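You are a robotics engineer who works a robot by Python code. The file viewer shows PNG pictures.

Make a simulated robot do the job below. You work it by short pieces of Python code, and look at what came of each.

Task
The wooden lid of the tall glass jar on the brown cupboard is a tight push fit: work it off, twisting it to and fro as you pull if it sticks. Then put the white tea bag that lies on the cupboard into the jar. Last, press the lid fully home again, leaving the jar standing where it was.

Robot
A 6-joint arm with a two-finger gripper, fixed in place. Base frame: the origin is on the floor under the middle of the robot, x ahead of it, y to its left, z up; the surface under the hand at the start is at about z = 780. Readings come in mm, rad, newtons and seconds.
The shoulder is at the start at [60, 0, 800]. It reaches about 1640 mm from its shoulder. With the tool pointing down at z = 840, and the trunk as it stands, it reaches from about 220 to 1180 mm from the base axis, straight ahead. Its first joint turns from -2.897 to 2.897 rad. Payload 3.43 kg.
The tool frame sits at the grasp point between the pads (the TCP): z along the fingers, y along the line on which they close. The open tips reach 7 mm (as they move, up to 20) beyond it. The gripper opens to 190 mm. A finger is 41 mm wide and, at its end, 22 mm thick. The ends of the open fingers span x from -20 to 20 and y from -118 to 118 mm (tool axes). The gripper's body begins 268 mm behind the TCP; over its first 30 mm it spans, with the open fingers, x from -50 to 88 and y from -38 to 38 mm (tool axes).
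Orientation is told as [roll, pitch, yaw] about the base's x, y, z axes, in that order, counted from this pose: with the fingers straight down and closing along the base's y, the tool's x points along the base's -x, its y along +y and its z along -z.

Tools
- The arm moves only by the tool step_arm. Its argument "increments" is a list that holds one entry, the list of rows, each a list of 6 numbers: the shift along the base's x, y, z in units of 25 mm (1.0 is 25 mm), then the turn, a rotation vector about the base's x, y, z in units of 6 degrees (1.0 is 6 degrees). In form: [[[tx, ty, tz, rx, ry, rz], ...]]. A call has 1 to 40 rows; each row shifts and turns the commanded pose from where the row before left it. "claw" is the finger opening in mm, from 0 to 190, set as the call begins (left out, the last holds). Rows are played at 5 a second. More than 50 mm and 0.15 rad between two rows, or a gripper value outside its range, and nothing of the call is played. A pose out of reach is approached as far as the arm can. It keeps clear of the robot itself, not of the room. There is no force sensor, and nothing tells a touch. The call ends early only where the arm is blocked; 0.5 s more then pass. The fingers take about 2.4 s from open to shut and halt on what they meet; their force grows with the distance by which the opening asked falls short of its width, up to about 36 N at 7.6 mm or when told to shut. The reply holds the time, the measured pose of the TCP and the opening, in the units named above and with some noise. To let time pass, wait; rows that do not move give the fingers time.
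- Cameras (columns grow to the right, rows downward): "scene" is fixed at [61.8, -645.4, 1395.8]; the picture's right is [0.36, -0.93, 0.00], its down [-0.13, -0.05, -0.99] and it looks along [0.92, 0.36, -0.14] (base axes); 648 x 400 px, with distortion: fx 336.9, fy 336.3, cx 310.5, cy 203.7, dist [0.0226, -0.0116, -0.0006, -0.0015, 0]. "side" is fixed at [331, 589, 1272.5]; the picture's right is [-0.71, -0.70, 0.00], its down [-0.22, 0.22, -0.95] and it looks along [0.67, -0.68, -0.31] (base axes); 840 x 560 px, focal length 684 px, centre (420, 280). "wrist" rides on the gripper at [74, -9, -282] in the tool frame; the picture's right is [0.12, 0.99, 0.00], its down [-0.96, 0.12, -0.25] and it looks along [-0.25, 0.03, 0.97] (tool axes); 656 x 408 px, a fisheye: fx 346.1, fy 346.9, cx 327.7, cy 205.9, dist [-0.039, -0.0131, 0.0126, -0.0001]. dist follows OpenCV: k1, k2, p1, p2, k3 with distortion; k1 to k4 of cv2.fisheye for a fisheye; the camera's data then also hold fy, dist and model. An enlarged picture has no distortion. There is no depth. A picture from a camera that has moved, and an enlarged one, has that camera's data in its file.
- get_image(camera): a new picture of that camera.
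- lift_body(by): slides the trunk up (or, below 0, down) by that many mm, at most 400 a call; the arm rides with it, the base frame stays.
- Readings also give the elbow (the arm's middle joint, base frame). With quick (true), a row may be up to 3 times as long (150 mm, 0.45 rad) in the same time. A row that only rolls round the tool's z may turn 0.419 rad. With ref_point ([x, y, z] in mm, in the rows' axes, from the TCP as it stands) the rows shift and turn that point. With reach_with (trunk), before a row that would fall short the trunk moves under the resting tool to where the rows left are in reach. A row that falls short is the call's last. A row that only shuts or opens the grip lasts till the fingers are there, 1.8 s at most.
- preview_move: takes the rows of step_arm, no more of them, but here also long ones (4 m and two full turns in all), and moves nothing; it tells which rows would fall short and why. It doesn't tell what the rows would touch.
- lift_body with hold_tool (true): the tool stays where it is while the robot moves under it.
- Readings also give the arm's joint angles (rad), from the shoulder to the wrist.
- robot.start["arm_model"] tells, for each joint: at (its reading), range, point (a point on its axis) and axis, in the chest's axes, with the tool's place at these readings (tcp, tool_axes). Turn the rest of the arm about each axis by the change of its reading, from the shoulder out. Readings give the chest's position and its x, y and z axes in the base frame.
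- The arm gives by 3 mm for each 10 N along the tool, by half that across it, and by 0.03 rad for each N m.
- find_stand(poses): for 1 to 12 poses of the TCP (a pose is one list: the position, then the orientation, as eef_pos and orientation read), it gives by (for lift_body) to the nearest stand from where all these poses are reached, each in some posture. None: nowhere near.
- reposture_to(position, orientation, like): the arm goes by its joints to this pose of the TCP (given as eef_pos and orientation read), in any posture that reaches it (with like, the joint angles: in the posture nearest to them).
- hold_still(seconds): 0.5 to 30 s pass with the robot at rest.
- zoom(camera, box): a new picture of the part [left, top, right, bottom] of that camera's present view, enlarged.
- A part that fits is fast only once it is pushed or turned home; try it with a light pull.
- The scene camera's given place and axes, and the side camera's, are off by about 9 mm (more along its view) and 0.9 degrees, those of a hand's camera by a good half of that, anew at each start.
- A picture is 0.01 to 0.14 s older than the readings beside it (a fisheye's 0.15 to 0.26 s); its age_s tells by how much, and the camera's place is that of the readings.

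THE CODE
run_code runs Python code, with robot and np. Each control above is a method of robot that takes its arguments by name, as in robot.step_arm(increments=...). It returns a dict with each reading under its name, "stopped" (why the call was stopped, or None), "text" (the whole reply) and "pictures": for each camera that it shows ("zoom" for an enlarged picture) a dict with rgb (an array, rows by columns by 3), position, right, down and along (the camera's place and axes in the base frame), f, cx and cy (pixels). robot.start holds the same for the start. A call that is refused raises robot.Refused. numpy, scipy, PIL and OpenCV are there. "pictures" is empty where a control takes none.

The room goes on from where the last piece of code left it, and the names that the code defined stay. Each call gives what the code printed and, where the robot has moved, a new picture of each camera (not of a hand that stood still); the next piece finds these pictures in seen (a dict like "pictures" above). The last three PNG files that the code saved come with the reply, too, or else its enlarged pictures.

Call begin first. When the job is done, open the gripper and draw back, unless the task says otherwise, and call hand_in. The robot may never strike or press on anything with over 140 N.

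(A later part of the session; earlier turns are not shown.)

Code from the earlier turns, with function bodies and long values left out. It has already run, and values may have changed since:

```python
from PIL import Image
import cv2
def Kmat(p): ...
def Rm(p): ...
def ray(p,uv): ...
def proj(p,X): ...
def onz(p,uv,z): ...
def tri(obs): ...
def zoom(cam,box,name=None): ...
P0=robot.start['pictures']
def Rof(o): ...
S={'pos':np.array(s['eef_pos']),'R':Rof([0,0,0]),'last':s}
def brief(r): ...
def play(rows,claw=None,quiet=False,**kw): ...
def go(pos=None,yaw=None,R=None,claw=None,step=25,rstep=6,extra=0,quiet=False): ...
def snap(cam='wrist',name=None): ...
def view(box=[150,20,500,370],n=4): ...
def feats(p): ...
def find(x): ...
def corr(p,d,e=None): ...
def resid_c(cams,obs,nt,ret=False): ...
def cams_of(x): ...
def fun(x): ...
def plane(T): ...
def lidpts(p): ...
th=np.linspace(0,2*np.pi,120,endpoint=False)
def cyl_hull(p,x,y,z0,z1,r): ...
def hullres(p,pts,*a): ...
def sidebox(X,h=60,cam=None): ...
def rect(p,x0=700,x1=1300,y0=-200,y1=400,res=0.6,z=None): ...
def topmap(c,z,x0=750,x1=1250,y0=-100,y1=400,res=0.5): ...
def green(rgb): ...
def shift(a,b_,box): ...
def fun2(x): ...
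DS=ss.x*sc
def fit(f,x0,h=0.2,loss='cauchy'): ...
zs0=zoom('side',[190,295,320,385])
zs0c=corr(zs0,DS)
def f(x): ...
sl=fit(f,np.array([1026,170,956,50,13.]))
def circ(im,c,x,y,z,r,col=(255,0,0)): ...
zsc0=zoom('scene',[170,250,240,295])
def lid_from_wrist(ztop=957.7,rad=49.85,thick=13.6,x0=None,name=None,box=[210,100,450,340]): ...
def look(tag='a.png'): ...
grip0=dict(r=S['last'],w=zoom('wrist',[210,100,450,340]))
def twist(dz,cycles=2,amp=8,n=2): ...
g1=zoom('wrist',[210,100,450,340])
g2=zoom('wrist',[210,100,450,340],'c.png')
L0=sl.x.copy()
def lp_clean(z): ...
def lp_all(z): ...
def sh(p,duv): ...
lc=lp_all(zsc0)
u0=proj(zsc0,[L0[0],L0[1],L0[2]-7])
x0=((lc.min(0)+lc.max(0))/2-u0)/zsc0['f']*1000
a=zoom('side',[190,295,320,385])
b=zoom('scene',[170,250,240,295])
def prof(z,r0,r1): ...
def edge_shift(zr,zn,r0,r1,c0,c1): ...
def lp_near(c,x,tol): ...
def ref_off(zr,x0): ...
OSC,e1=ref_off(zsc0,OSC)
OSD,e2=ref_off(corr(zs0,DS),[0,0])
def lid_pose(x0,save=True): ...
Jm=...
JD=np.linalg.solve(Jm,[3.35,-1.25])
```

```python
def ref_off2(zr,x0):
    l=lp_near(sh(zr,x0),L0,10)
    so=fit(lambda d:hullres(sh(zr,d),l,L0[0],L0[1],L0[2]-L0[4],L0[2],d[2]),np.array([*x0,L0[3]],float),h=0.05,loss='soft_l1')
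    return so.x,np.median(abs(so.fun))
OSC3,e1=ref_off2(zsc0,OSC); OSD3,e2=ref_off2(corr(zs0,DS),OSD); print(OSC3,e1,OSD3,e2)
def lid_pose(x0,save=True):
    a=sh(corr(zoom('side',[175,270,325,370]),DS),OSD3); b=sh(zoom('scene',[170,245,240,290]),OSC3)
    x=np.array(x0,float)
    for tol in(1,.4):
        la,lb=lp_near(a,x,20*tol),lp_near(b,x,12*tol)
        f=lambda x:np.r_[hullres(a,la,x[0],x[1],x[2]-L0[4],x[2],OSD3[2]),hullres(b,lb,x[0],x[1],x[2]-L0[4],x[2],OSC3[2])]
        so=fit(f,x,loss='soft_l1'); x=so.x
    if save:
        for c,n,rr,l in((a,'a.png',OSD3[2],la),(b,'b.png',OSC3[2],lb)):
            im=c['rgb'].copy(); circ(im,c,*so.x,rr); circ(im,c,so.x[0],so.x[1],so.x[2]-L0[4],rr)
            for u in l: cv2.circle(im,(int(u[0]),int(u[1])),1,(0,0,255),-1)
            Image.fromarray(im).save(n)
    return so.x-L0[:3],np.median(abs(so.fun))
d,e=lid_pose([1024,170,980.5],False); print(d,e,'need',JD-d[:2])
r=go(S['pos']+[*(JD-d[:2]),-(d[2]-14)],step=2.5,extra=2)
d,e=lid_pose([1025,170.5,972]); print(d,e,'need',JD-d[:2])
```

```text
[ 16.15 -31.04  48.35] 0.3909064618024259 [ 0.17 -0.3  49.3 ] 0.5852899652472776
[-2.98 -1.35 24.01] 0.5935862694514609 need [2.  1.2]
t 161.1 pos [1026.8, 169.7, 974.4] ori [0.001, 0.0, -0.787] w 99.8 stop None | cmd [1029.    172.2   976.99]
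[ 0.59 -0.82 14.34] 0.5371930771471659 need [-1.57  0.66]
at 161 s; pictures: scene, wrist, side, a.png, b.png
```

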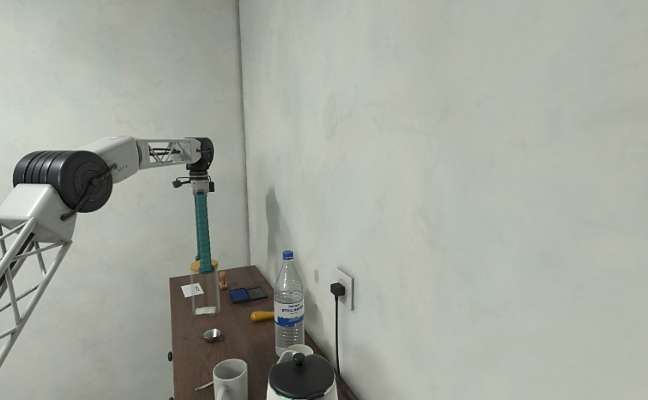

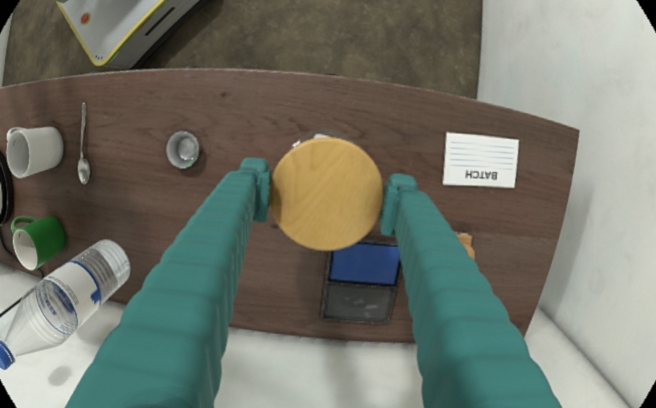

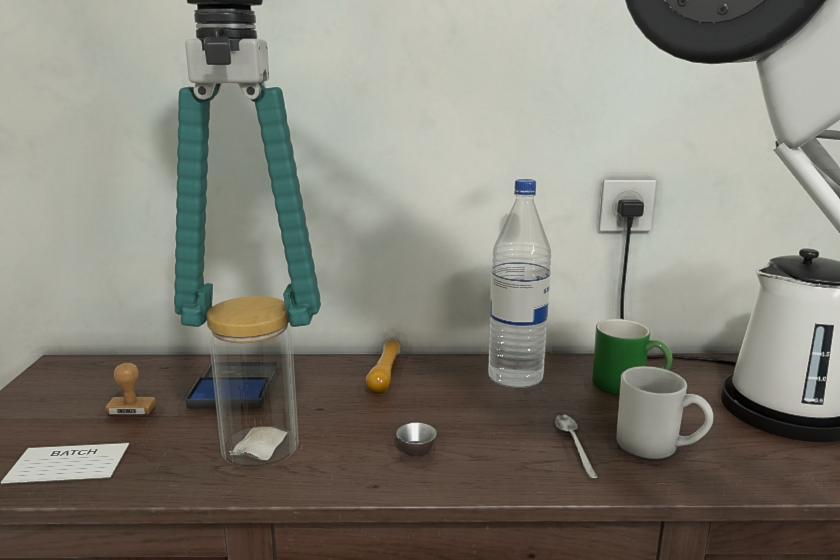

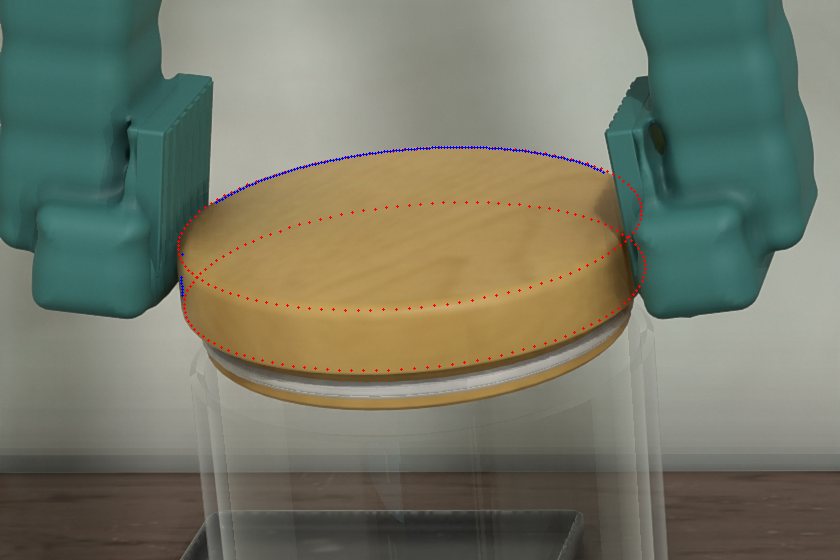

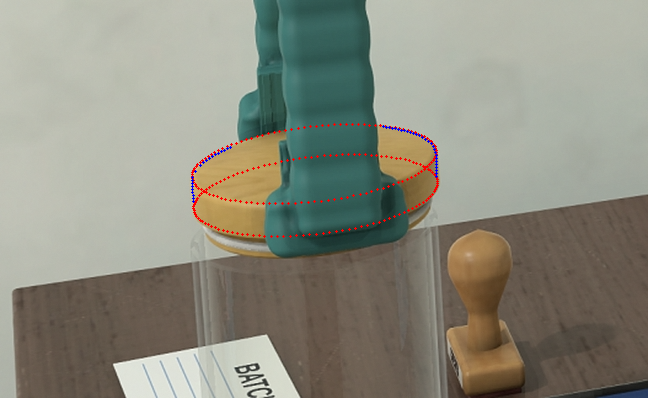

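```python
for k in range(6):
    n=JD-d[:2]
    if np.linalg.norm(n)<0.6: break
    r=go(S['pos']+[*(0.6*n),0],step=2,extra=2,quiet=True)
    d,e=lid_pose(L0[:3]+d); print(S['pos'],r['eef_pos'],r['orientation'],d,'need',JD-d[:2])
```

```text
[1028.06  172.6   976.99] [1026.9, 169.7, 974.6] [0.001, 0.0, -0.787] [ 0.73 -0.86 14.64] need [-1.71  0.7 ]
[1027.04  173.02  976.99] [1024.9, 170.7, 974.5] [0.001, 0.0, -0.787] [-1.16  0.14 14.93] need [ 0.19 -0.3 ]
at 163 s; pictures: scene, wrist, side, a.png, b.png
```

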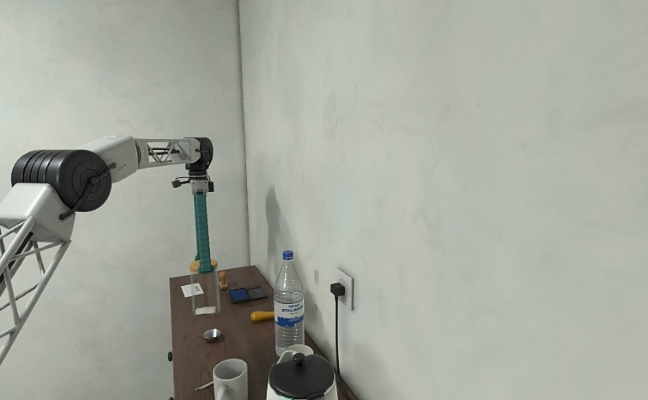

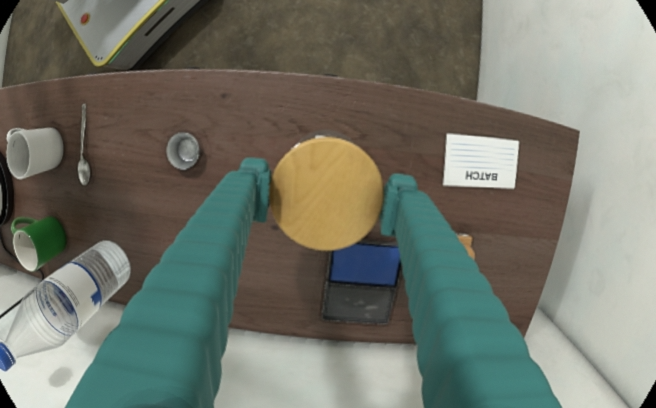

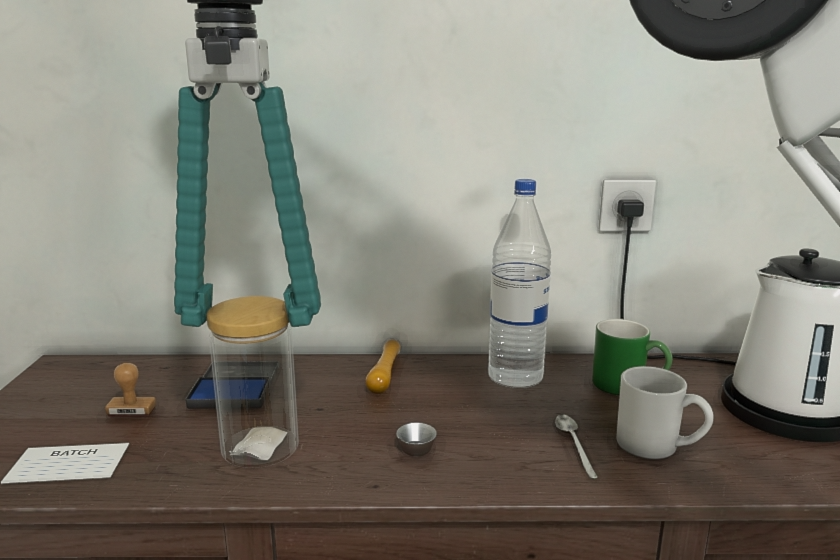

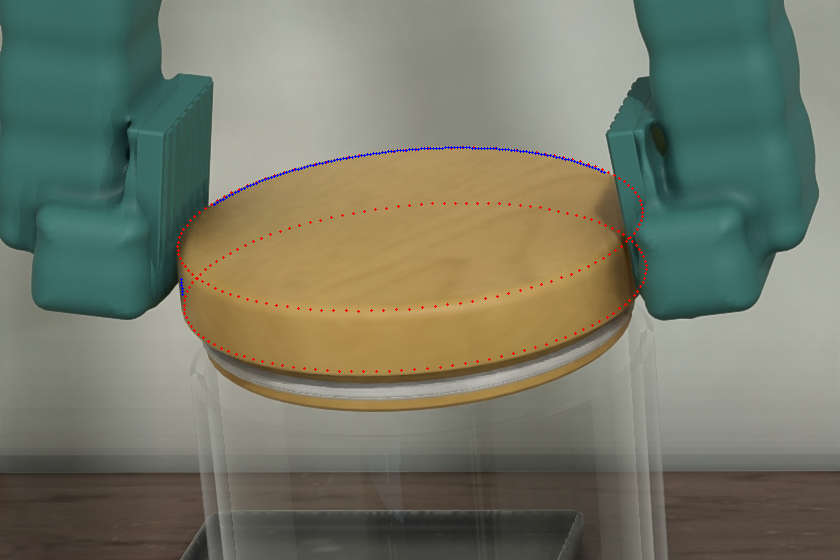

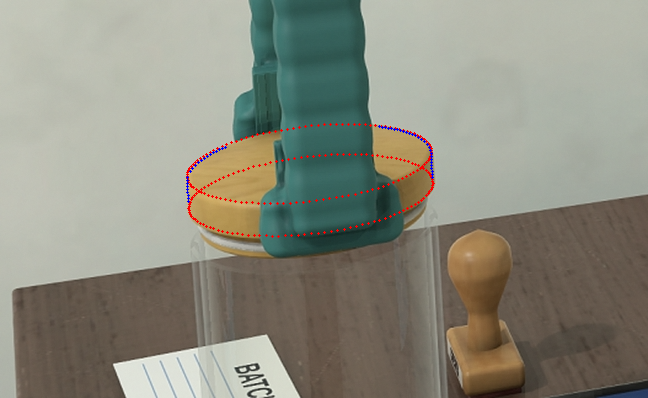

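```python
for k in range(4):
    zprev=d[2]
    r=go(S['pos']+[0,0,-3],step=1,extra=1,quiet=True)
    d,e=lid_pose(L0[:3]+d-[0,0,2]); print(S['pos'],r['eef_pos'],r['orientation'],r['width'],d,'need',JD-d[:2],round(e,2))
    if d[2]-(S['pos'][2]-962.3)>3: break
```

```text
[1027.04  173.02  973.99] [1024.7, 169.3, 971.1] [0.001, 0.0, -0.787] 99.8 [-1.12 -0.82 11.49] need [0.14 0.66] 0.53
[1027.04  173.02  970.99] [1026.2, 170.7, 968.6] [0.001, 0.0, -0.787] 99.8 [-0.22 -0.41  8.45] need [-0.76  0.25] 0.55
[1027.04  173.02  967.99] [1026.6, 170.0, 964.8] [0.001, 0.0, -0.787] 99.8 [ 0.22 -0.15  6.18] need [-1.19 -0.  ] 0.54
[1027.04  173.02  964.99] [1027.7, 171.1, 962.5] [0.001, 0.0, -0.787] 99.8 [-0.3  -0.25  2.44] need [-0.67  0.1 ] 0.47
at 167 s; pictures: scene, wrist, side, a.png, b.png
```

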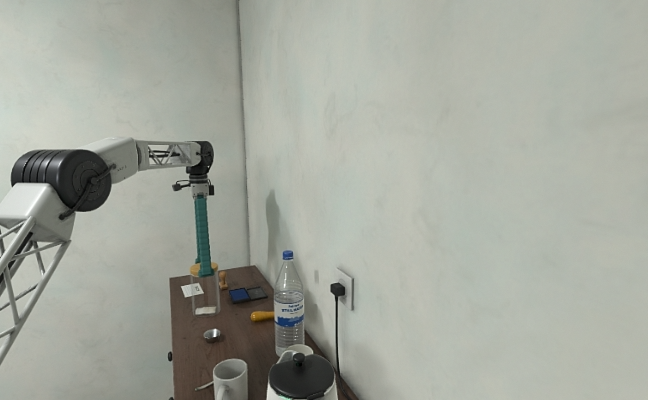

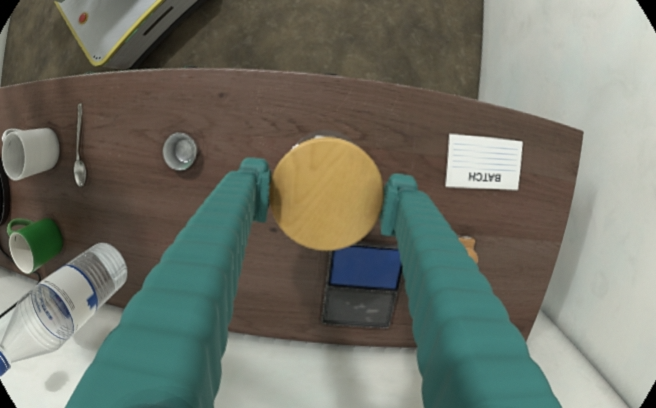

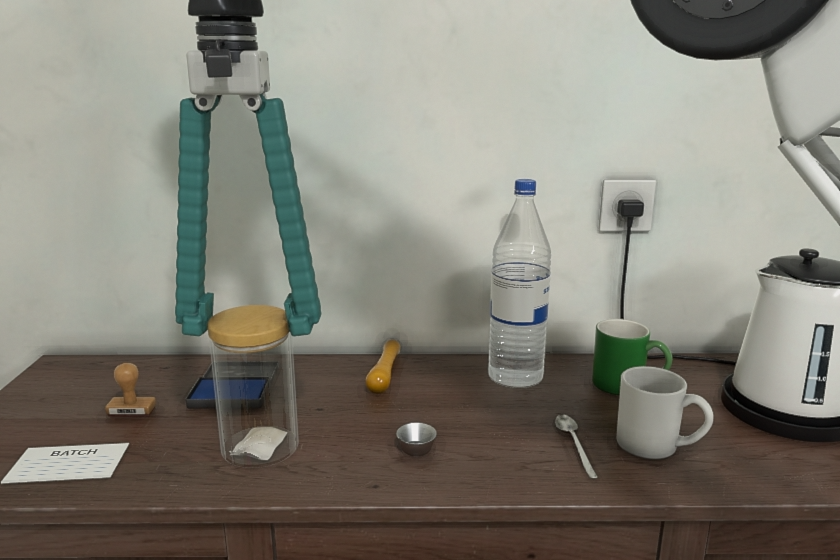

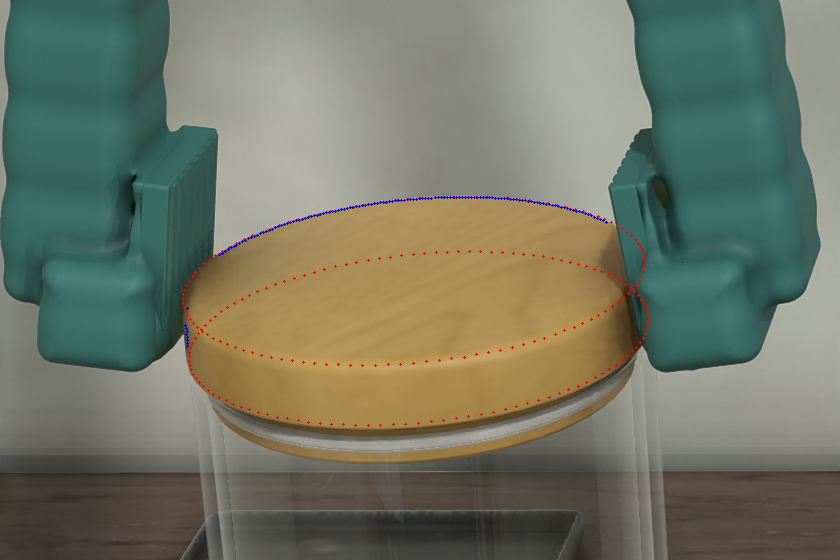

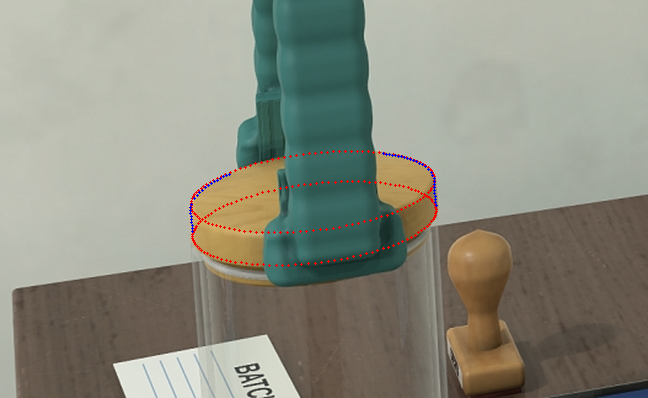

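```python
for k in range(3):
    r=go(S['pos']+[0,0,-3],step=1,extra=2,quiet=True)
    d,e=lid_pose(L0[:3]+[d[0],d[1],max(0,d[2]-2)]); print(S['pos'],r['eef_pos'],r['orientation'],r['width'],d,round(e,2),r['stopped'])
```

```text
[1027.04  173.02  961.99] [1025.6, 170.5, 959.5] [-0.001, 0.0, -0.787] 99.8 [-0.8  -0.32 -0.37] 0.35 None
[1027.04  173.02  958.99] [1025.5, 170.5, 959.5] [-0.001, 0.0, -0.787] 99.8 [-0.87 -0.29 -0.36] 0.4 None
[1027.04  173.02  955.99] [1025.5, 170.5, 959.5] [-0.001, 0.0, -0.787] 99.8 [-0.89 -0.3  -0.36] 0.41 None
at 170 s; pictures: scene, wrist, side, a.png, b.png
```

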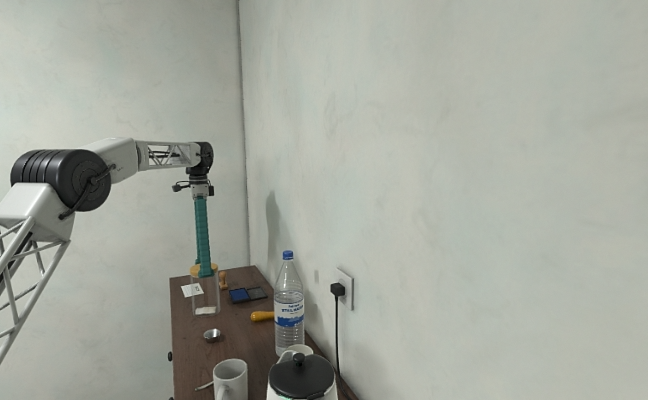

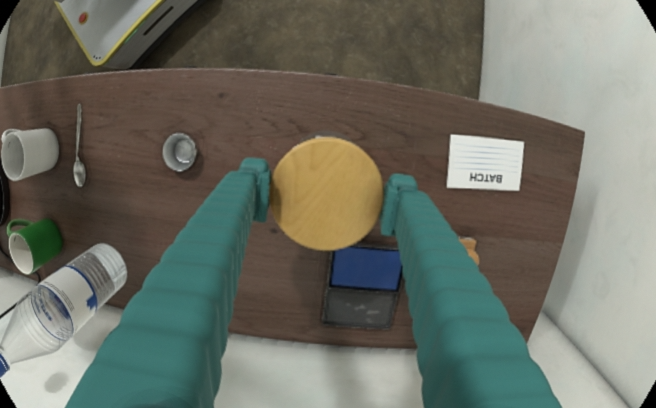

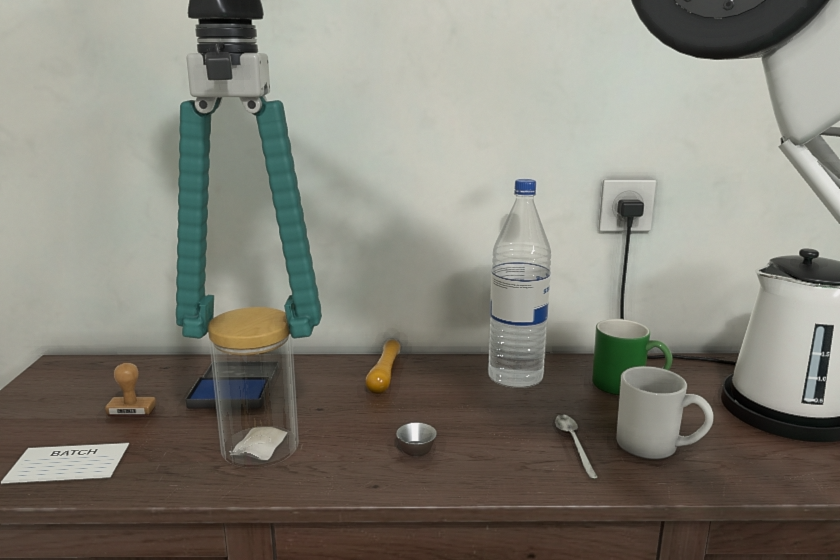

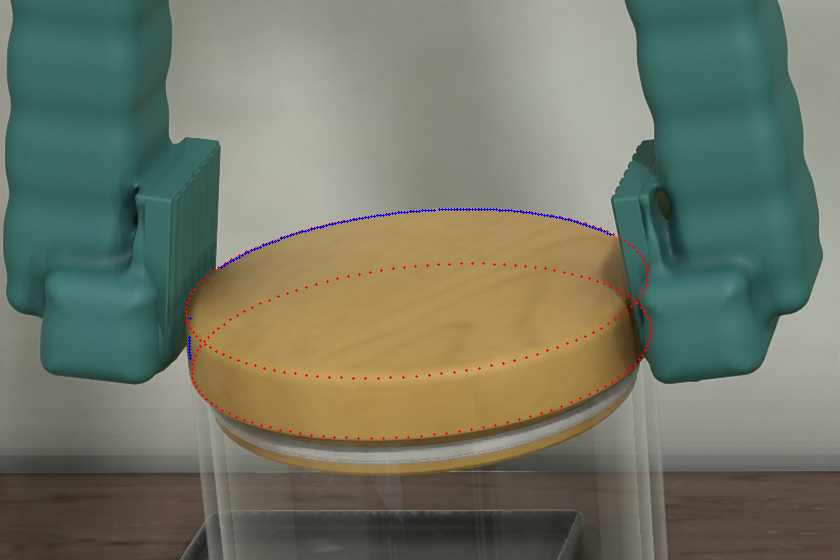

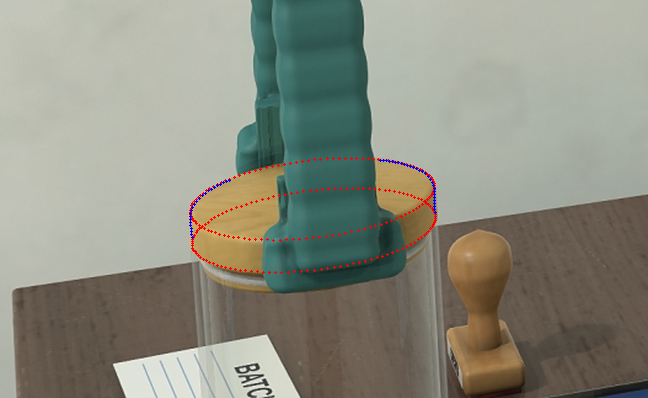

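```python
r=go([*S['pos'][:2],961],step=2,extra=1)
r=play([[0]*6]*4,claw=125)
r=go([*S['pos'][:2],1010],step=8,extra=1)
print(lid_pose(L0[:3],False))
a=zoom('side',[190,295,320,385]); b=zoom('scene',[170,250,240,295])
Image.fromarray(np.vstack([zs0['rgb'][40:450],a['rgb'][40:450]])).save('a.png')
print(shift(zs0['rgb'],a['rgb'],(110,60,660,380)),shift(zsc0['rgb'],b['rgb'],(185,100,425,250)))
Image.fromarray(np.hstack([zsc0['rgb'],b['rgb']])).save('b.png')
```

```text
t 170.8 pos [1025.5, 170.5, 959.8] ori [-0.001, 0.0, -0.787] w 99.8 stop None | cmd [1027.04  173.02  961.  ]
t 172.4 pos [1025.4, 171.5, 958.2] ori [-0.001, 0.0, -0.787] w 124.9 stop None | cmd [1027.04  173.02  961.  ]
t 174.2 pos [1023.7, 171.3, 1006.2] ori [-0.001, -0.002, -0.787] w 124.9 stop None | cmd [1027.04  173.02 1010.  ]
(array([-0.92, -0.22, -0.06]), np.float64(0.47037389203914115))
(array([3.41, 1.2 ], dtype=float32), 0.9634531140327454) (array([222.21, -26.25], dtype=float32), 0.8256155848503113)
at 174 s; pictures: scene, wrist, side, a.png, b.png
```

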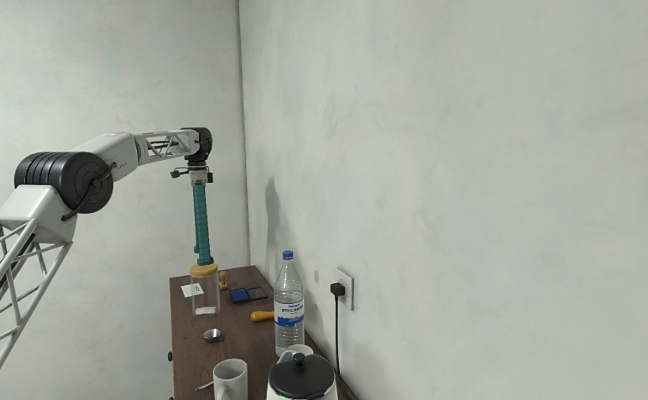

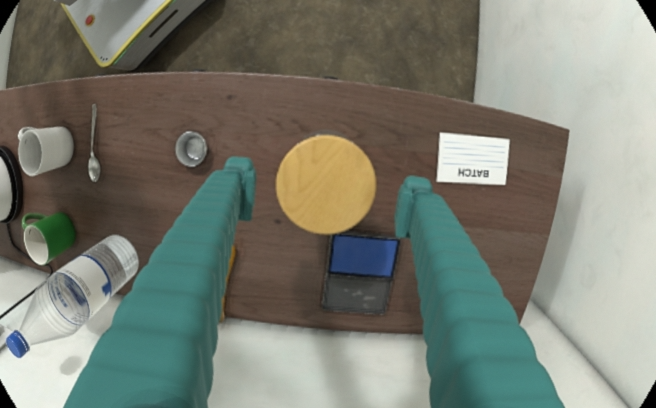

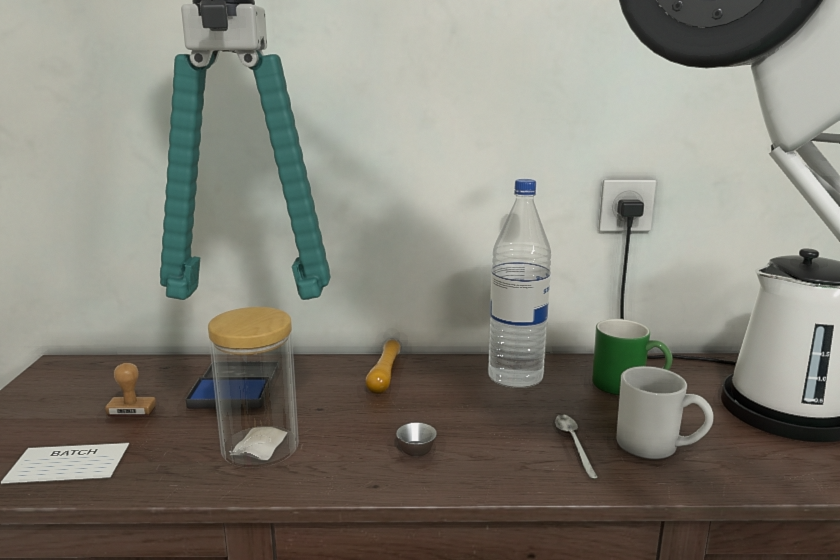

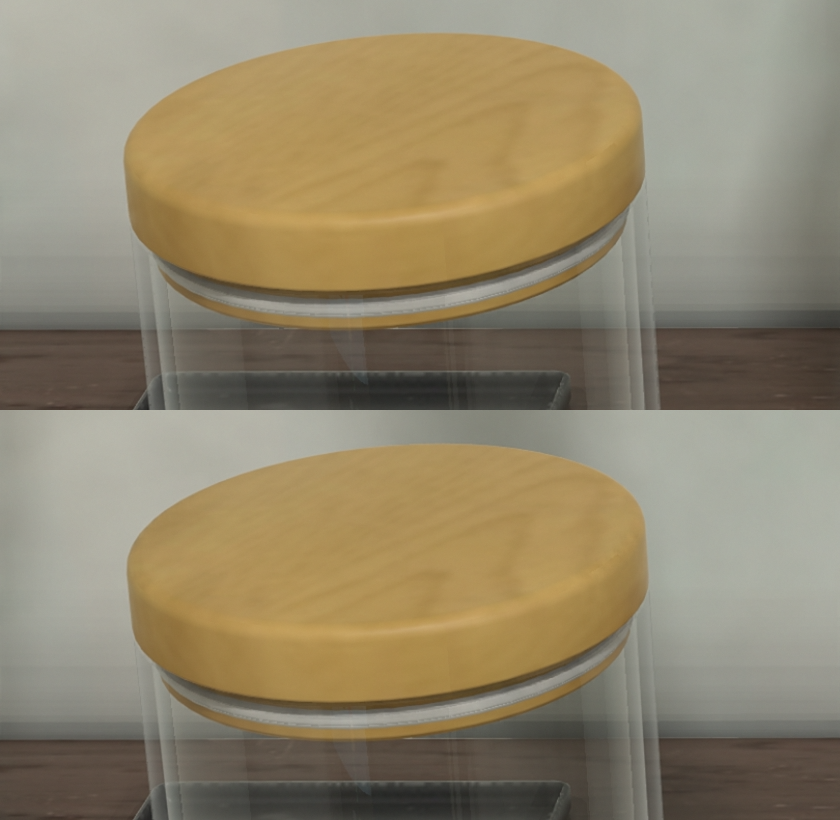

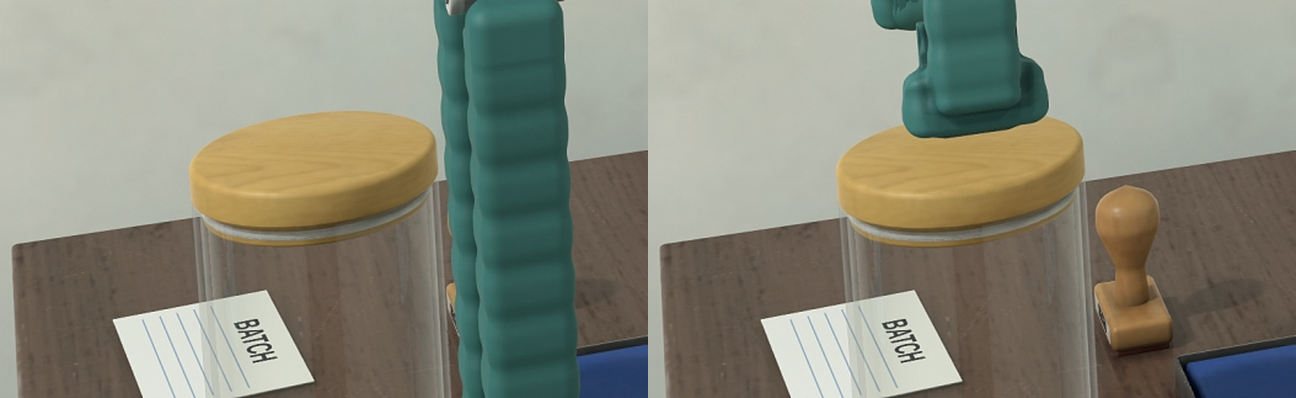

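```python
r=play([[0]*6]*9,claw=10)
r=go([1027,172,984],step=6,extra=1)
r=go([1027,172,972.5],step=1.2,extra=3)
zoom('side',[175,270,325,370],'a.png')
r=go([1027,172,1010],step=5)
r=go([1000,165,1080],step=20,claw=120)
r=go([820,130,1170],yaw=0,claw=190,step=20,extra=2)
robot.hold_still(seconds=2)
print(lid_pose(L0[:3],False))
zoom('side',[170,290,350,480],'b.png')
now=snap('side')
Image.fromarray(np.vstack([P0['side']['rgb'][160:540],now['rgb'][160:540]])).save('c.png')
```

```text
t 177.6 pos [1023.7, 171.7, 1005.8] ori [-0.002, -0.002, -0.786] w 9.6 stop None | cmd [1027.04  173.02 1010.  ]
t 179.0 pos [1025.2, 169.6, 981.2] ori [-0.002, 0.0, -0.786] w 9.6 stop None | cmd [1027.  172.  984.]
t 181.7 pos [1025.1, 170.5, 978.6] ori [0.003, -0.003, -0.787] w 9.3 stop None | cmd [1027.   172.   972.5]
t 183.6 pos [1026.0, 169.7, 1008.8] ori [0.001, -0.002, -0.787] w 9.6 stop None | cmd [1027.  172. 1010.]
t 185.4 pos [997.4, 162.7, 1077.0] ori [0.003, -0.002, -0.787] w 120.2 stop None | cmd [1000.  165. 1080.]
t 188.2 pos [817.4, 125.9, 1167.3] ori [-0.005, 0.003, 0.0] w 189.7 stop None | cmd [ 820.  130. 1170.]
(array([-0.88, -0.15, -0.06]), np.float64(0.4669086815255058))
at 190 s; pictures: scene, wrist, side, a.png, b.png, c.png
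```

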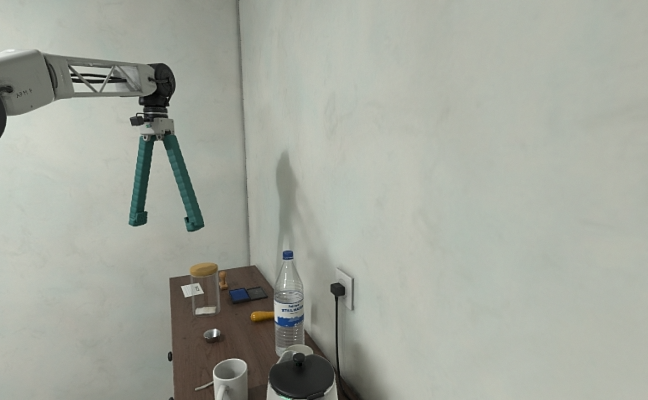

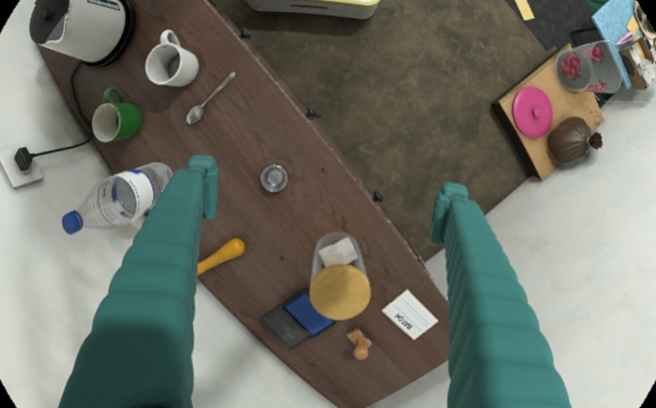

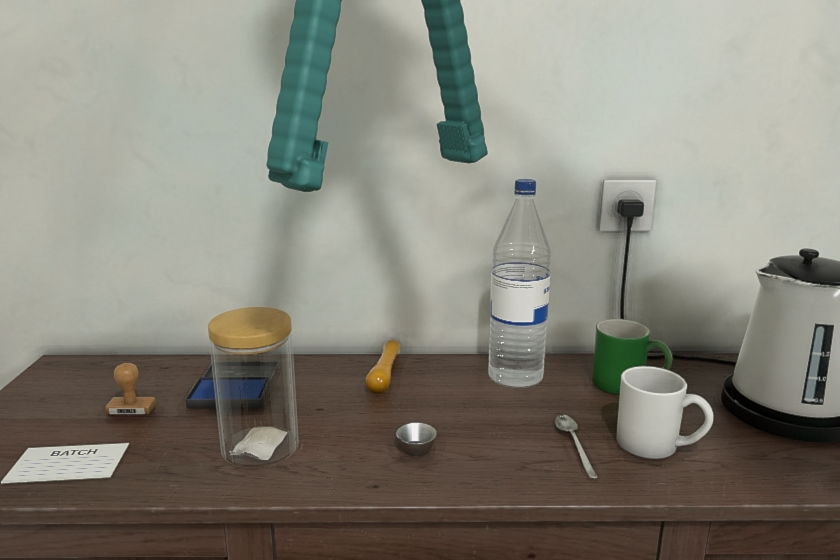

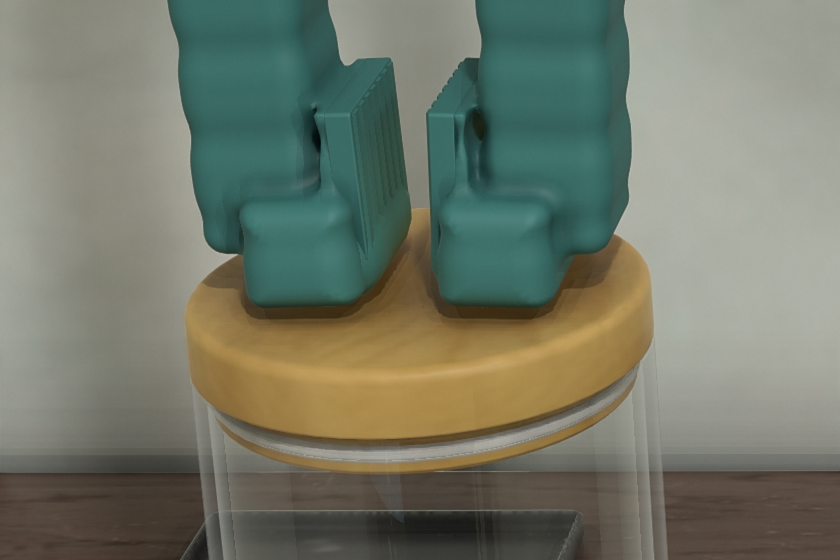

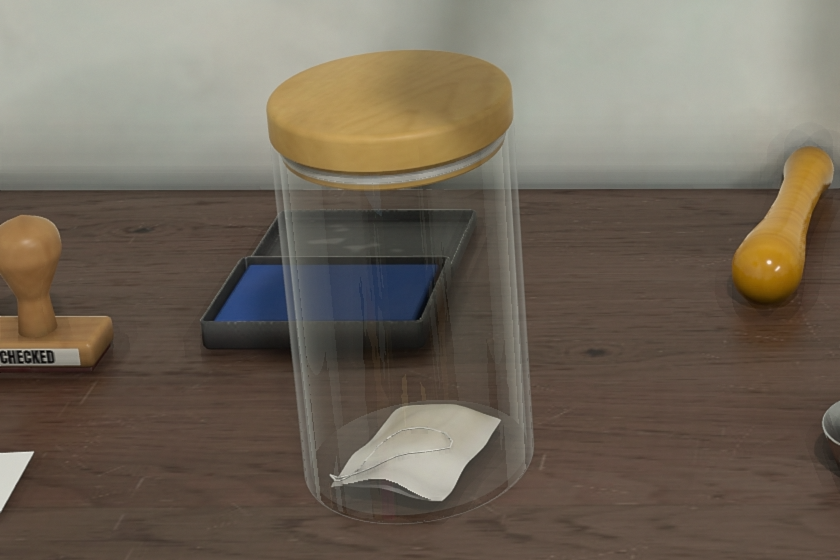

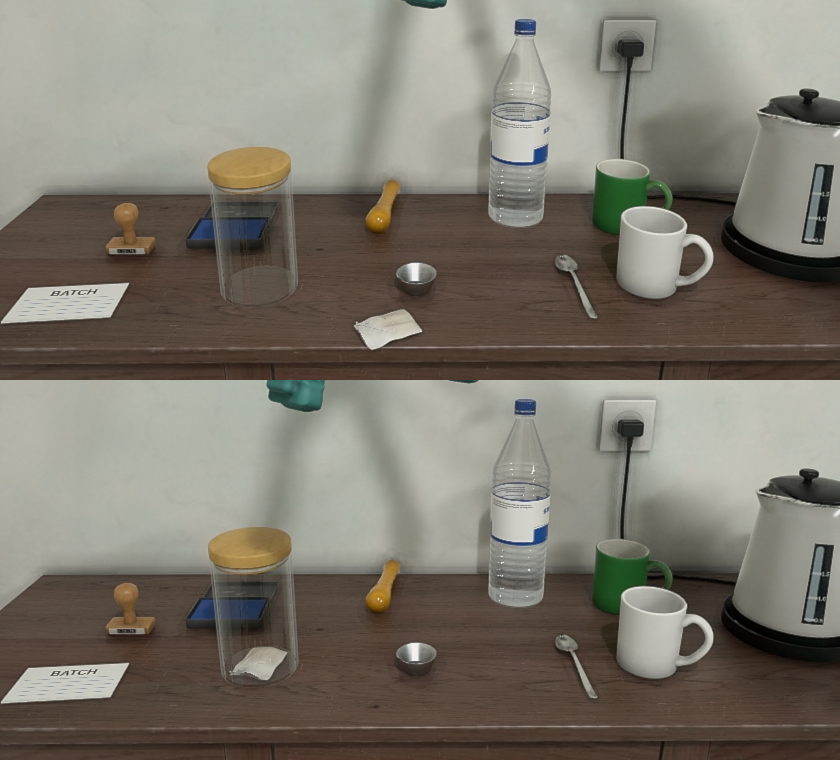

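Request:
hand_in()

```text
Handed in.
```

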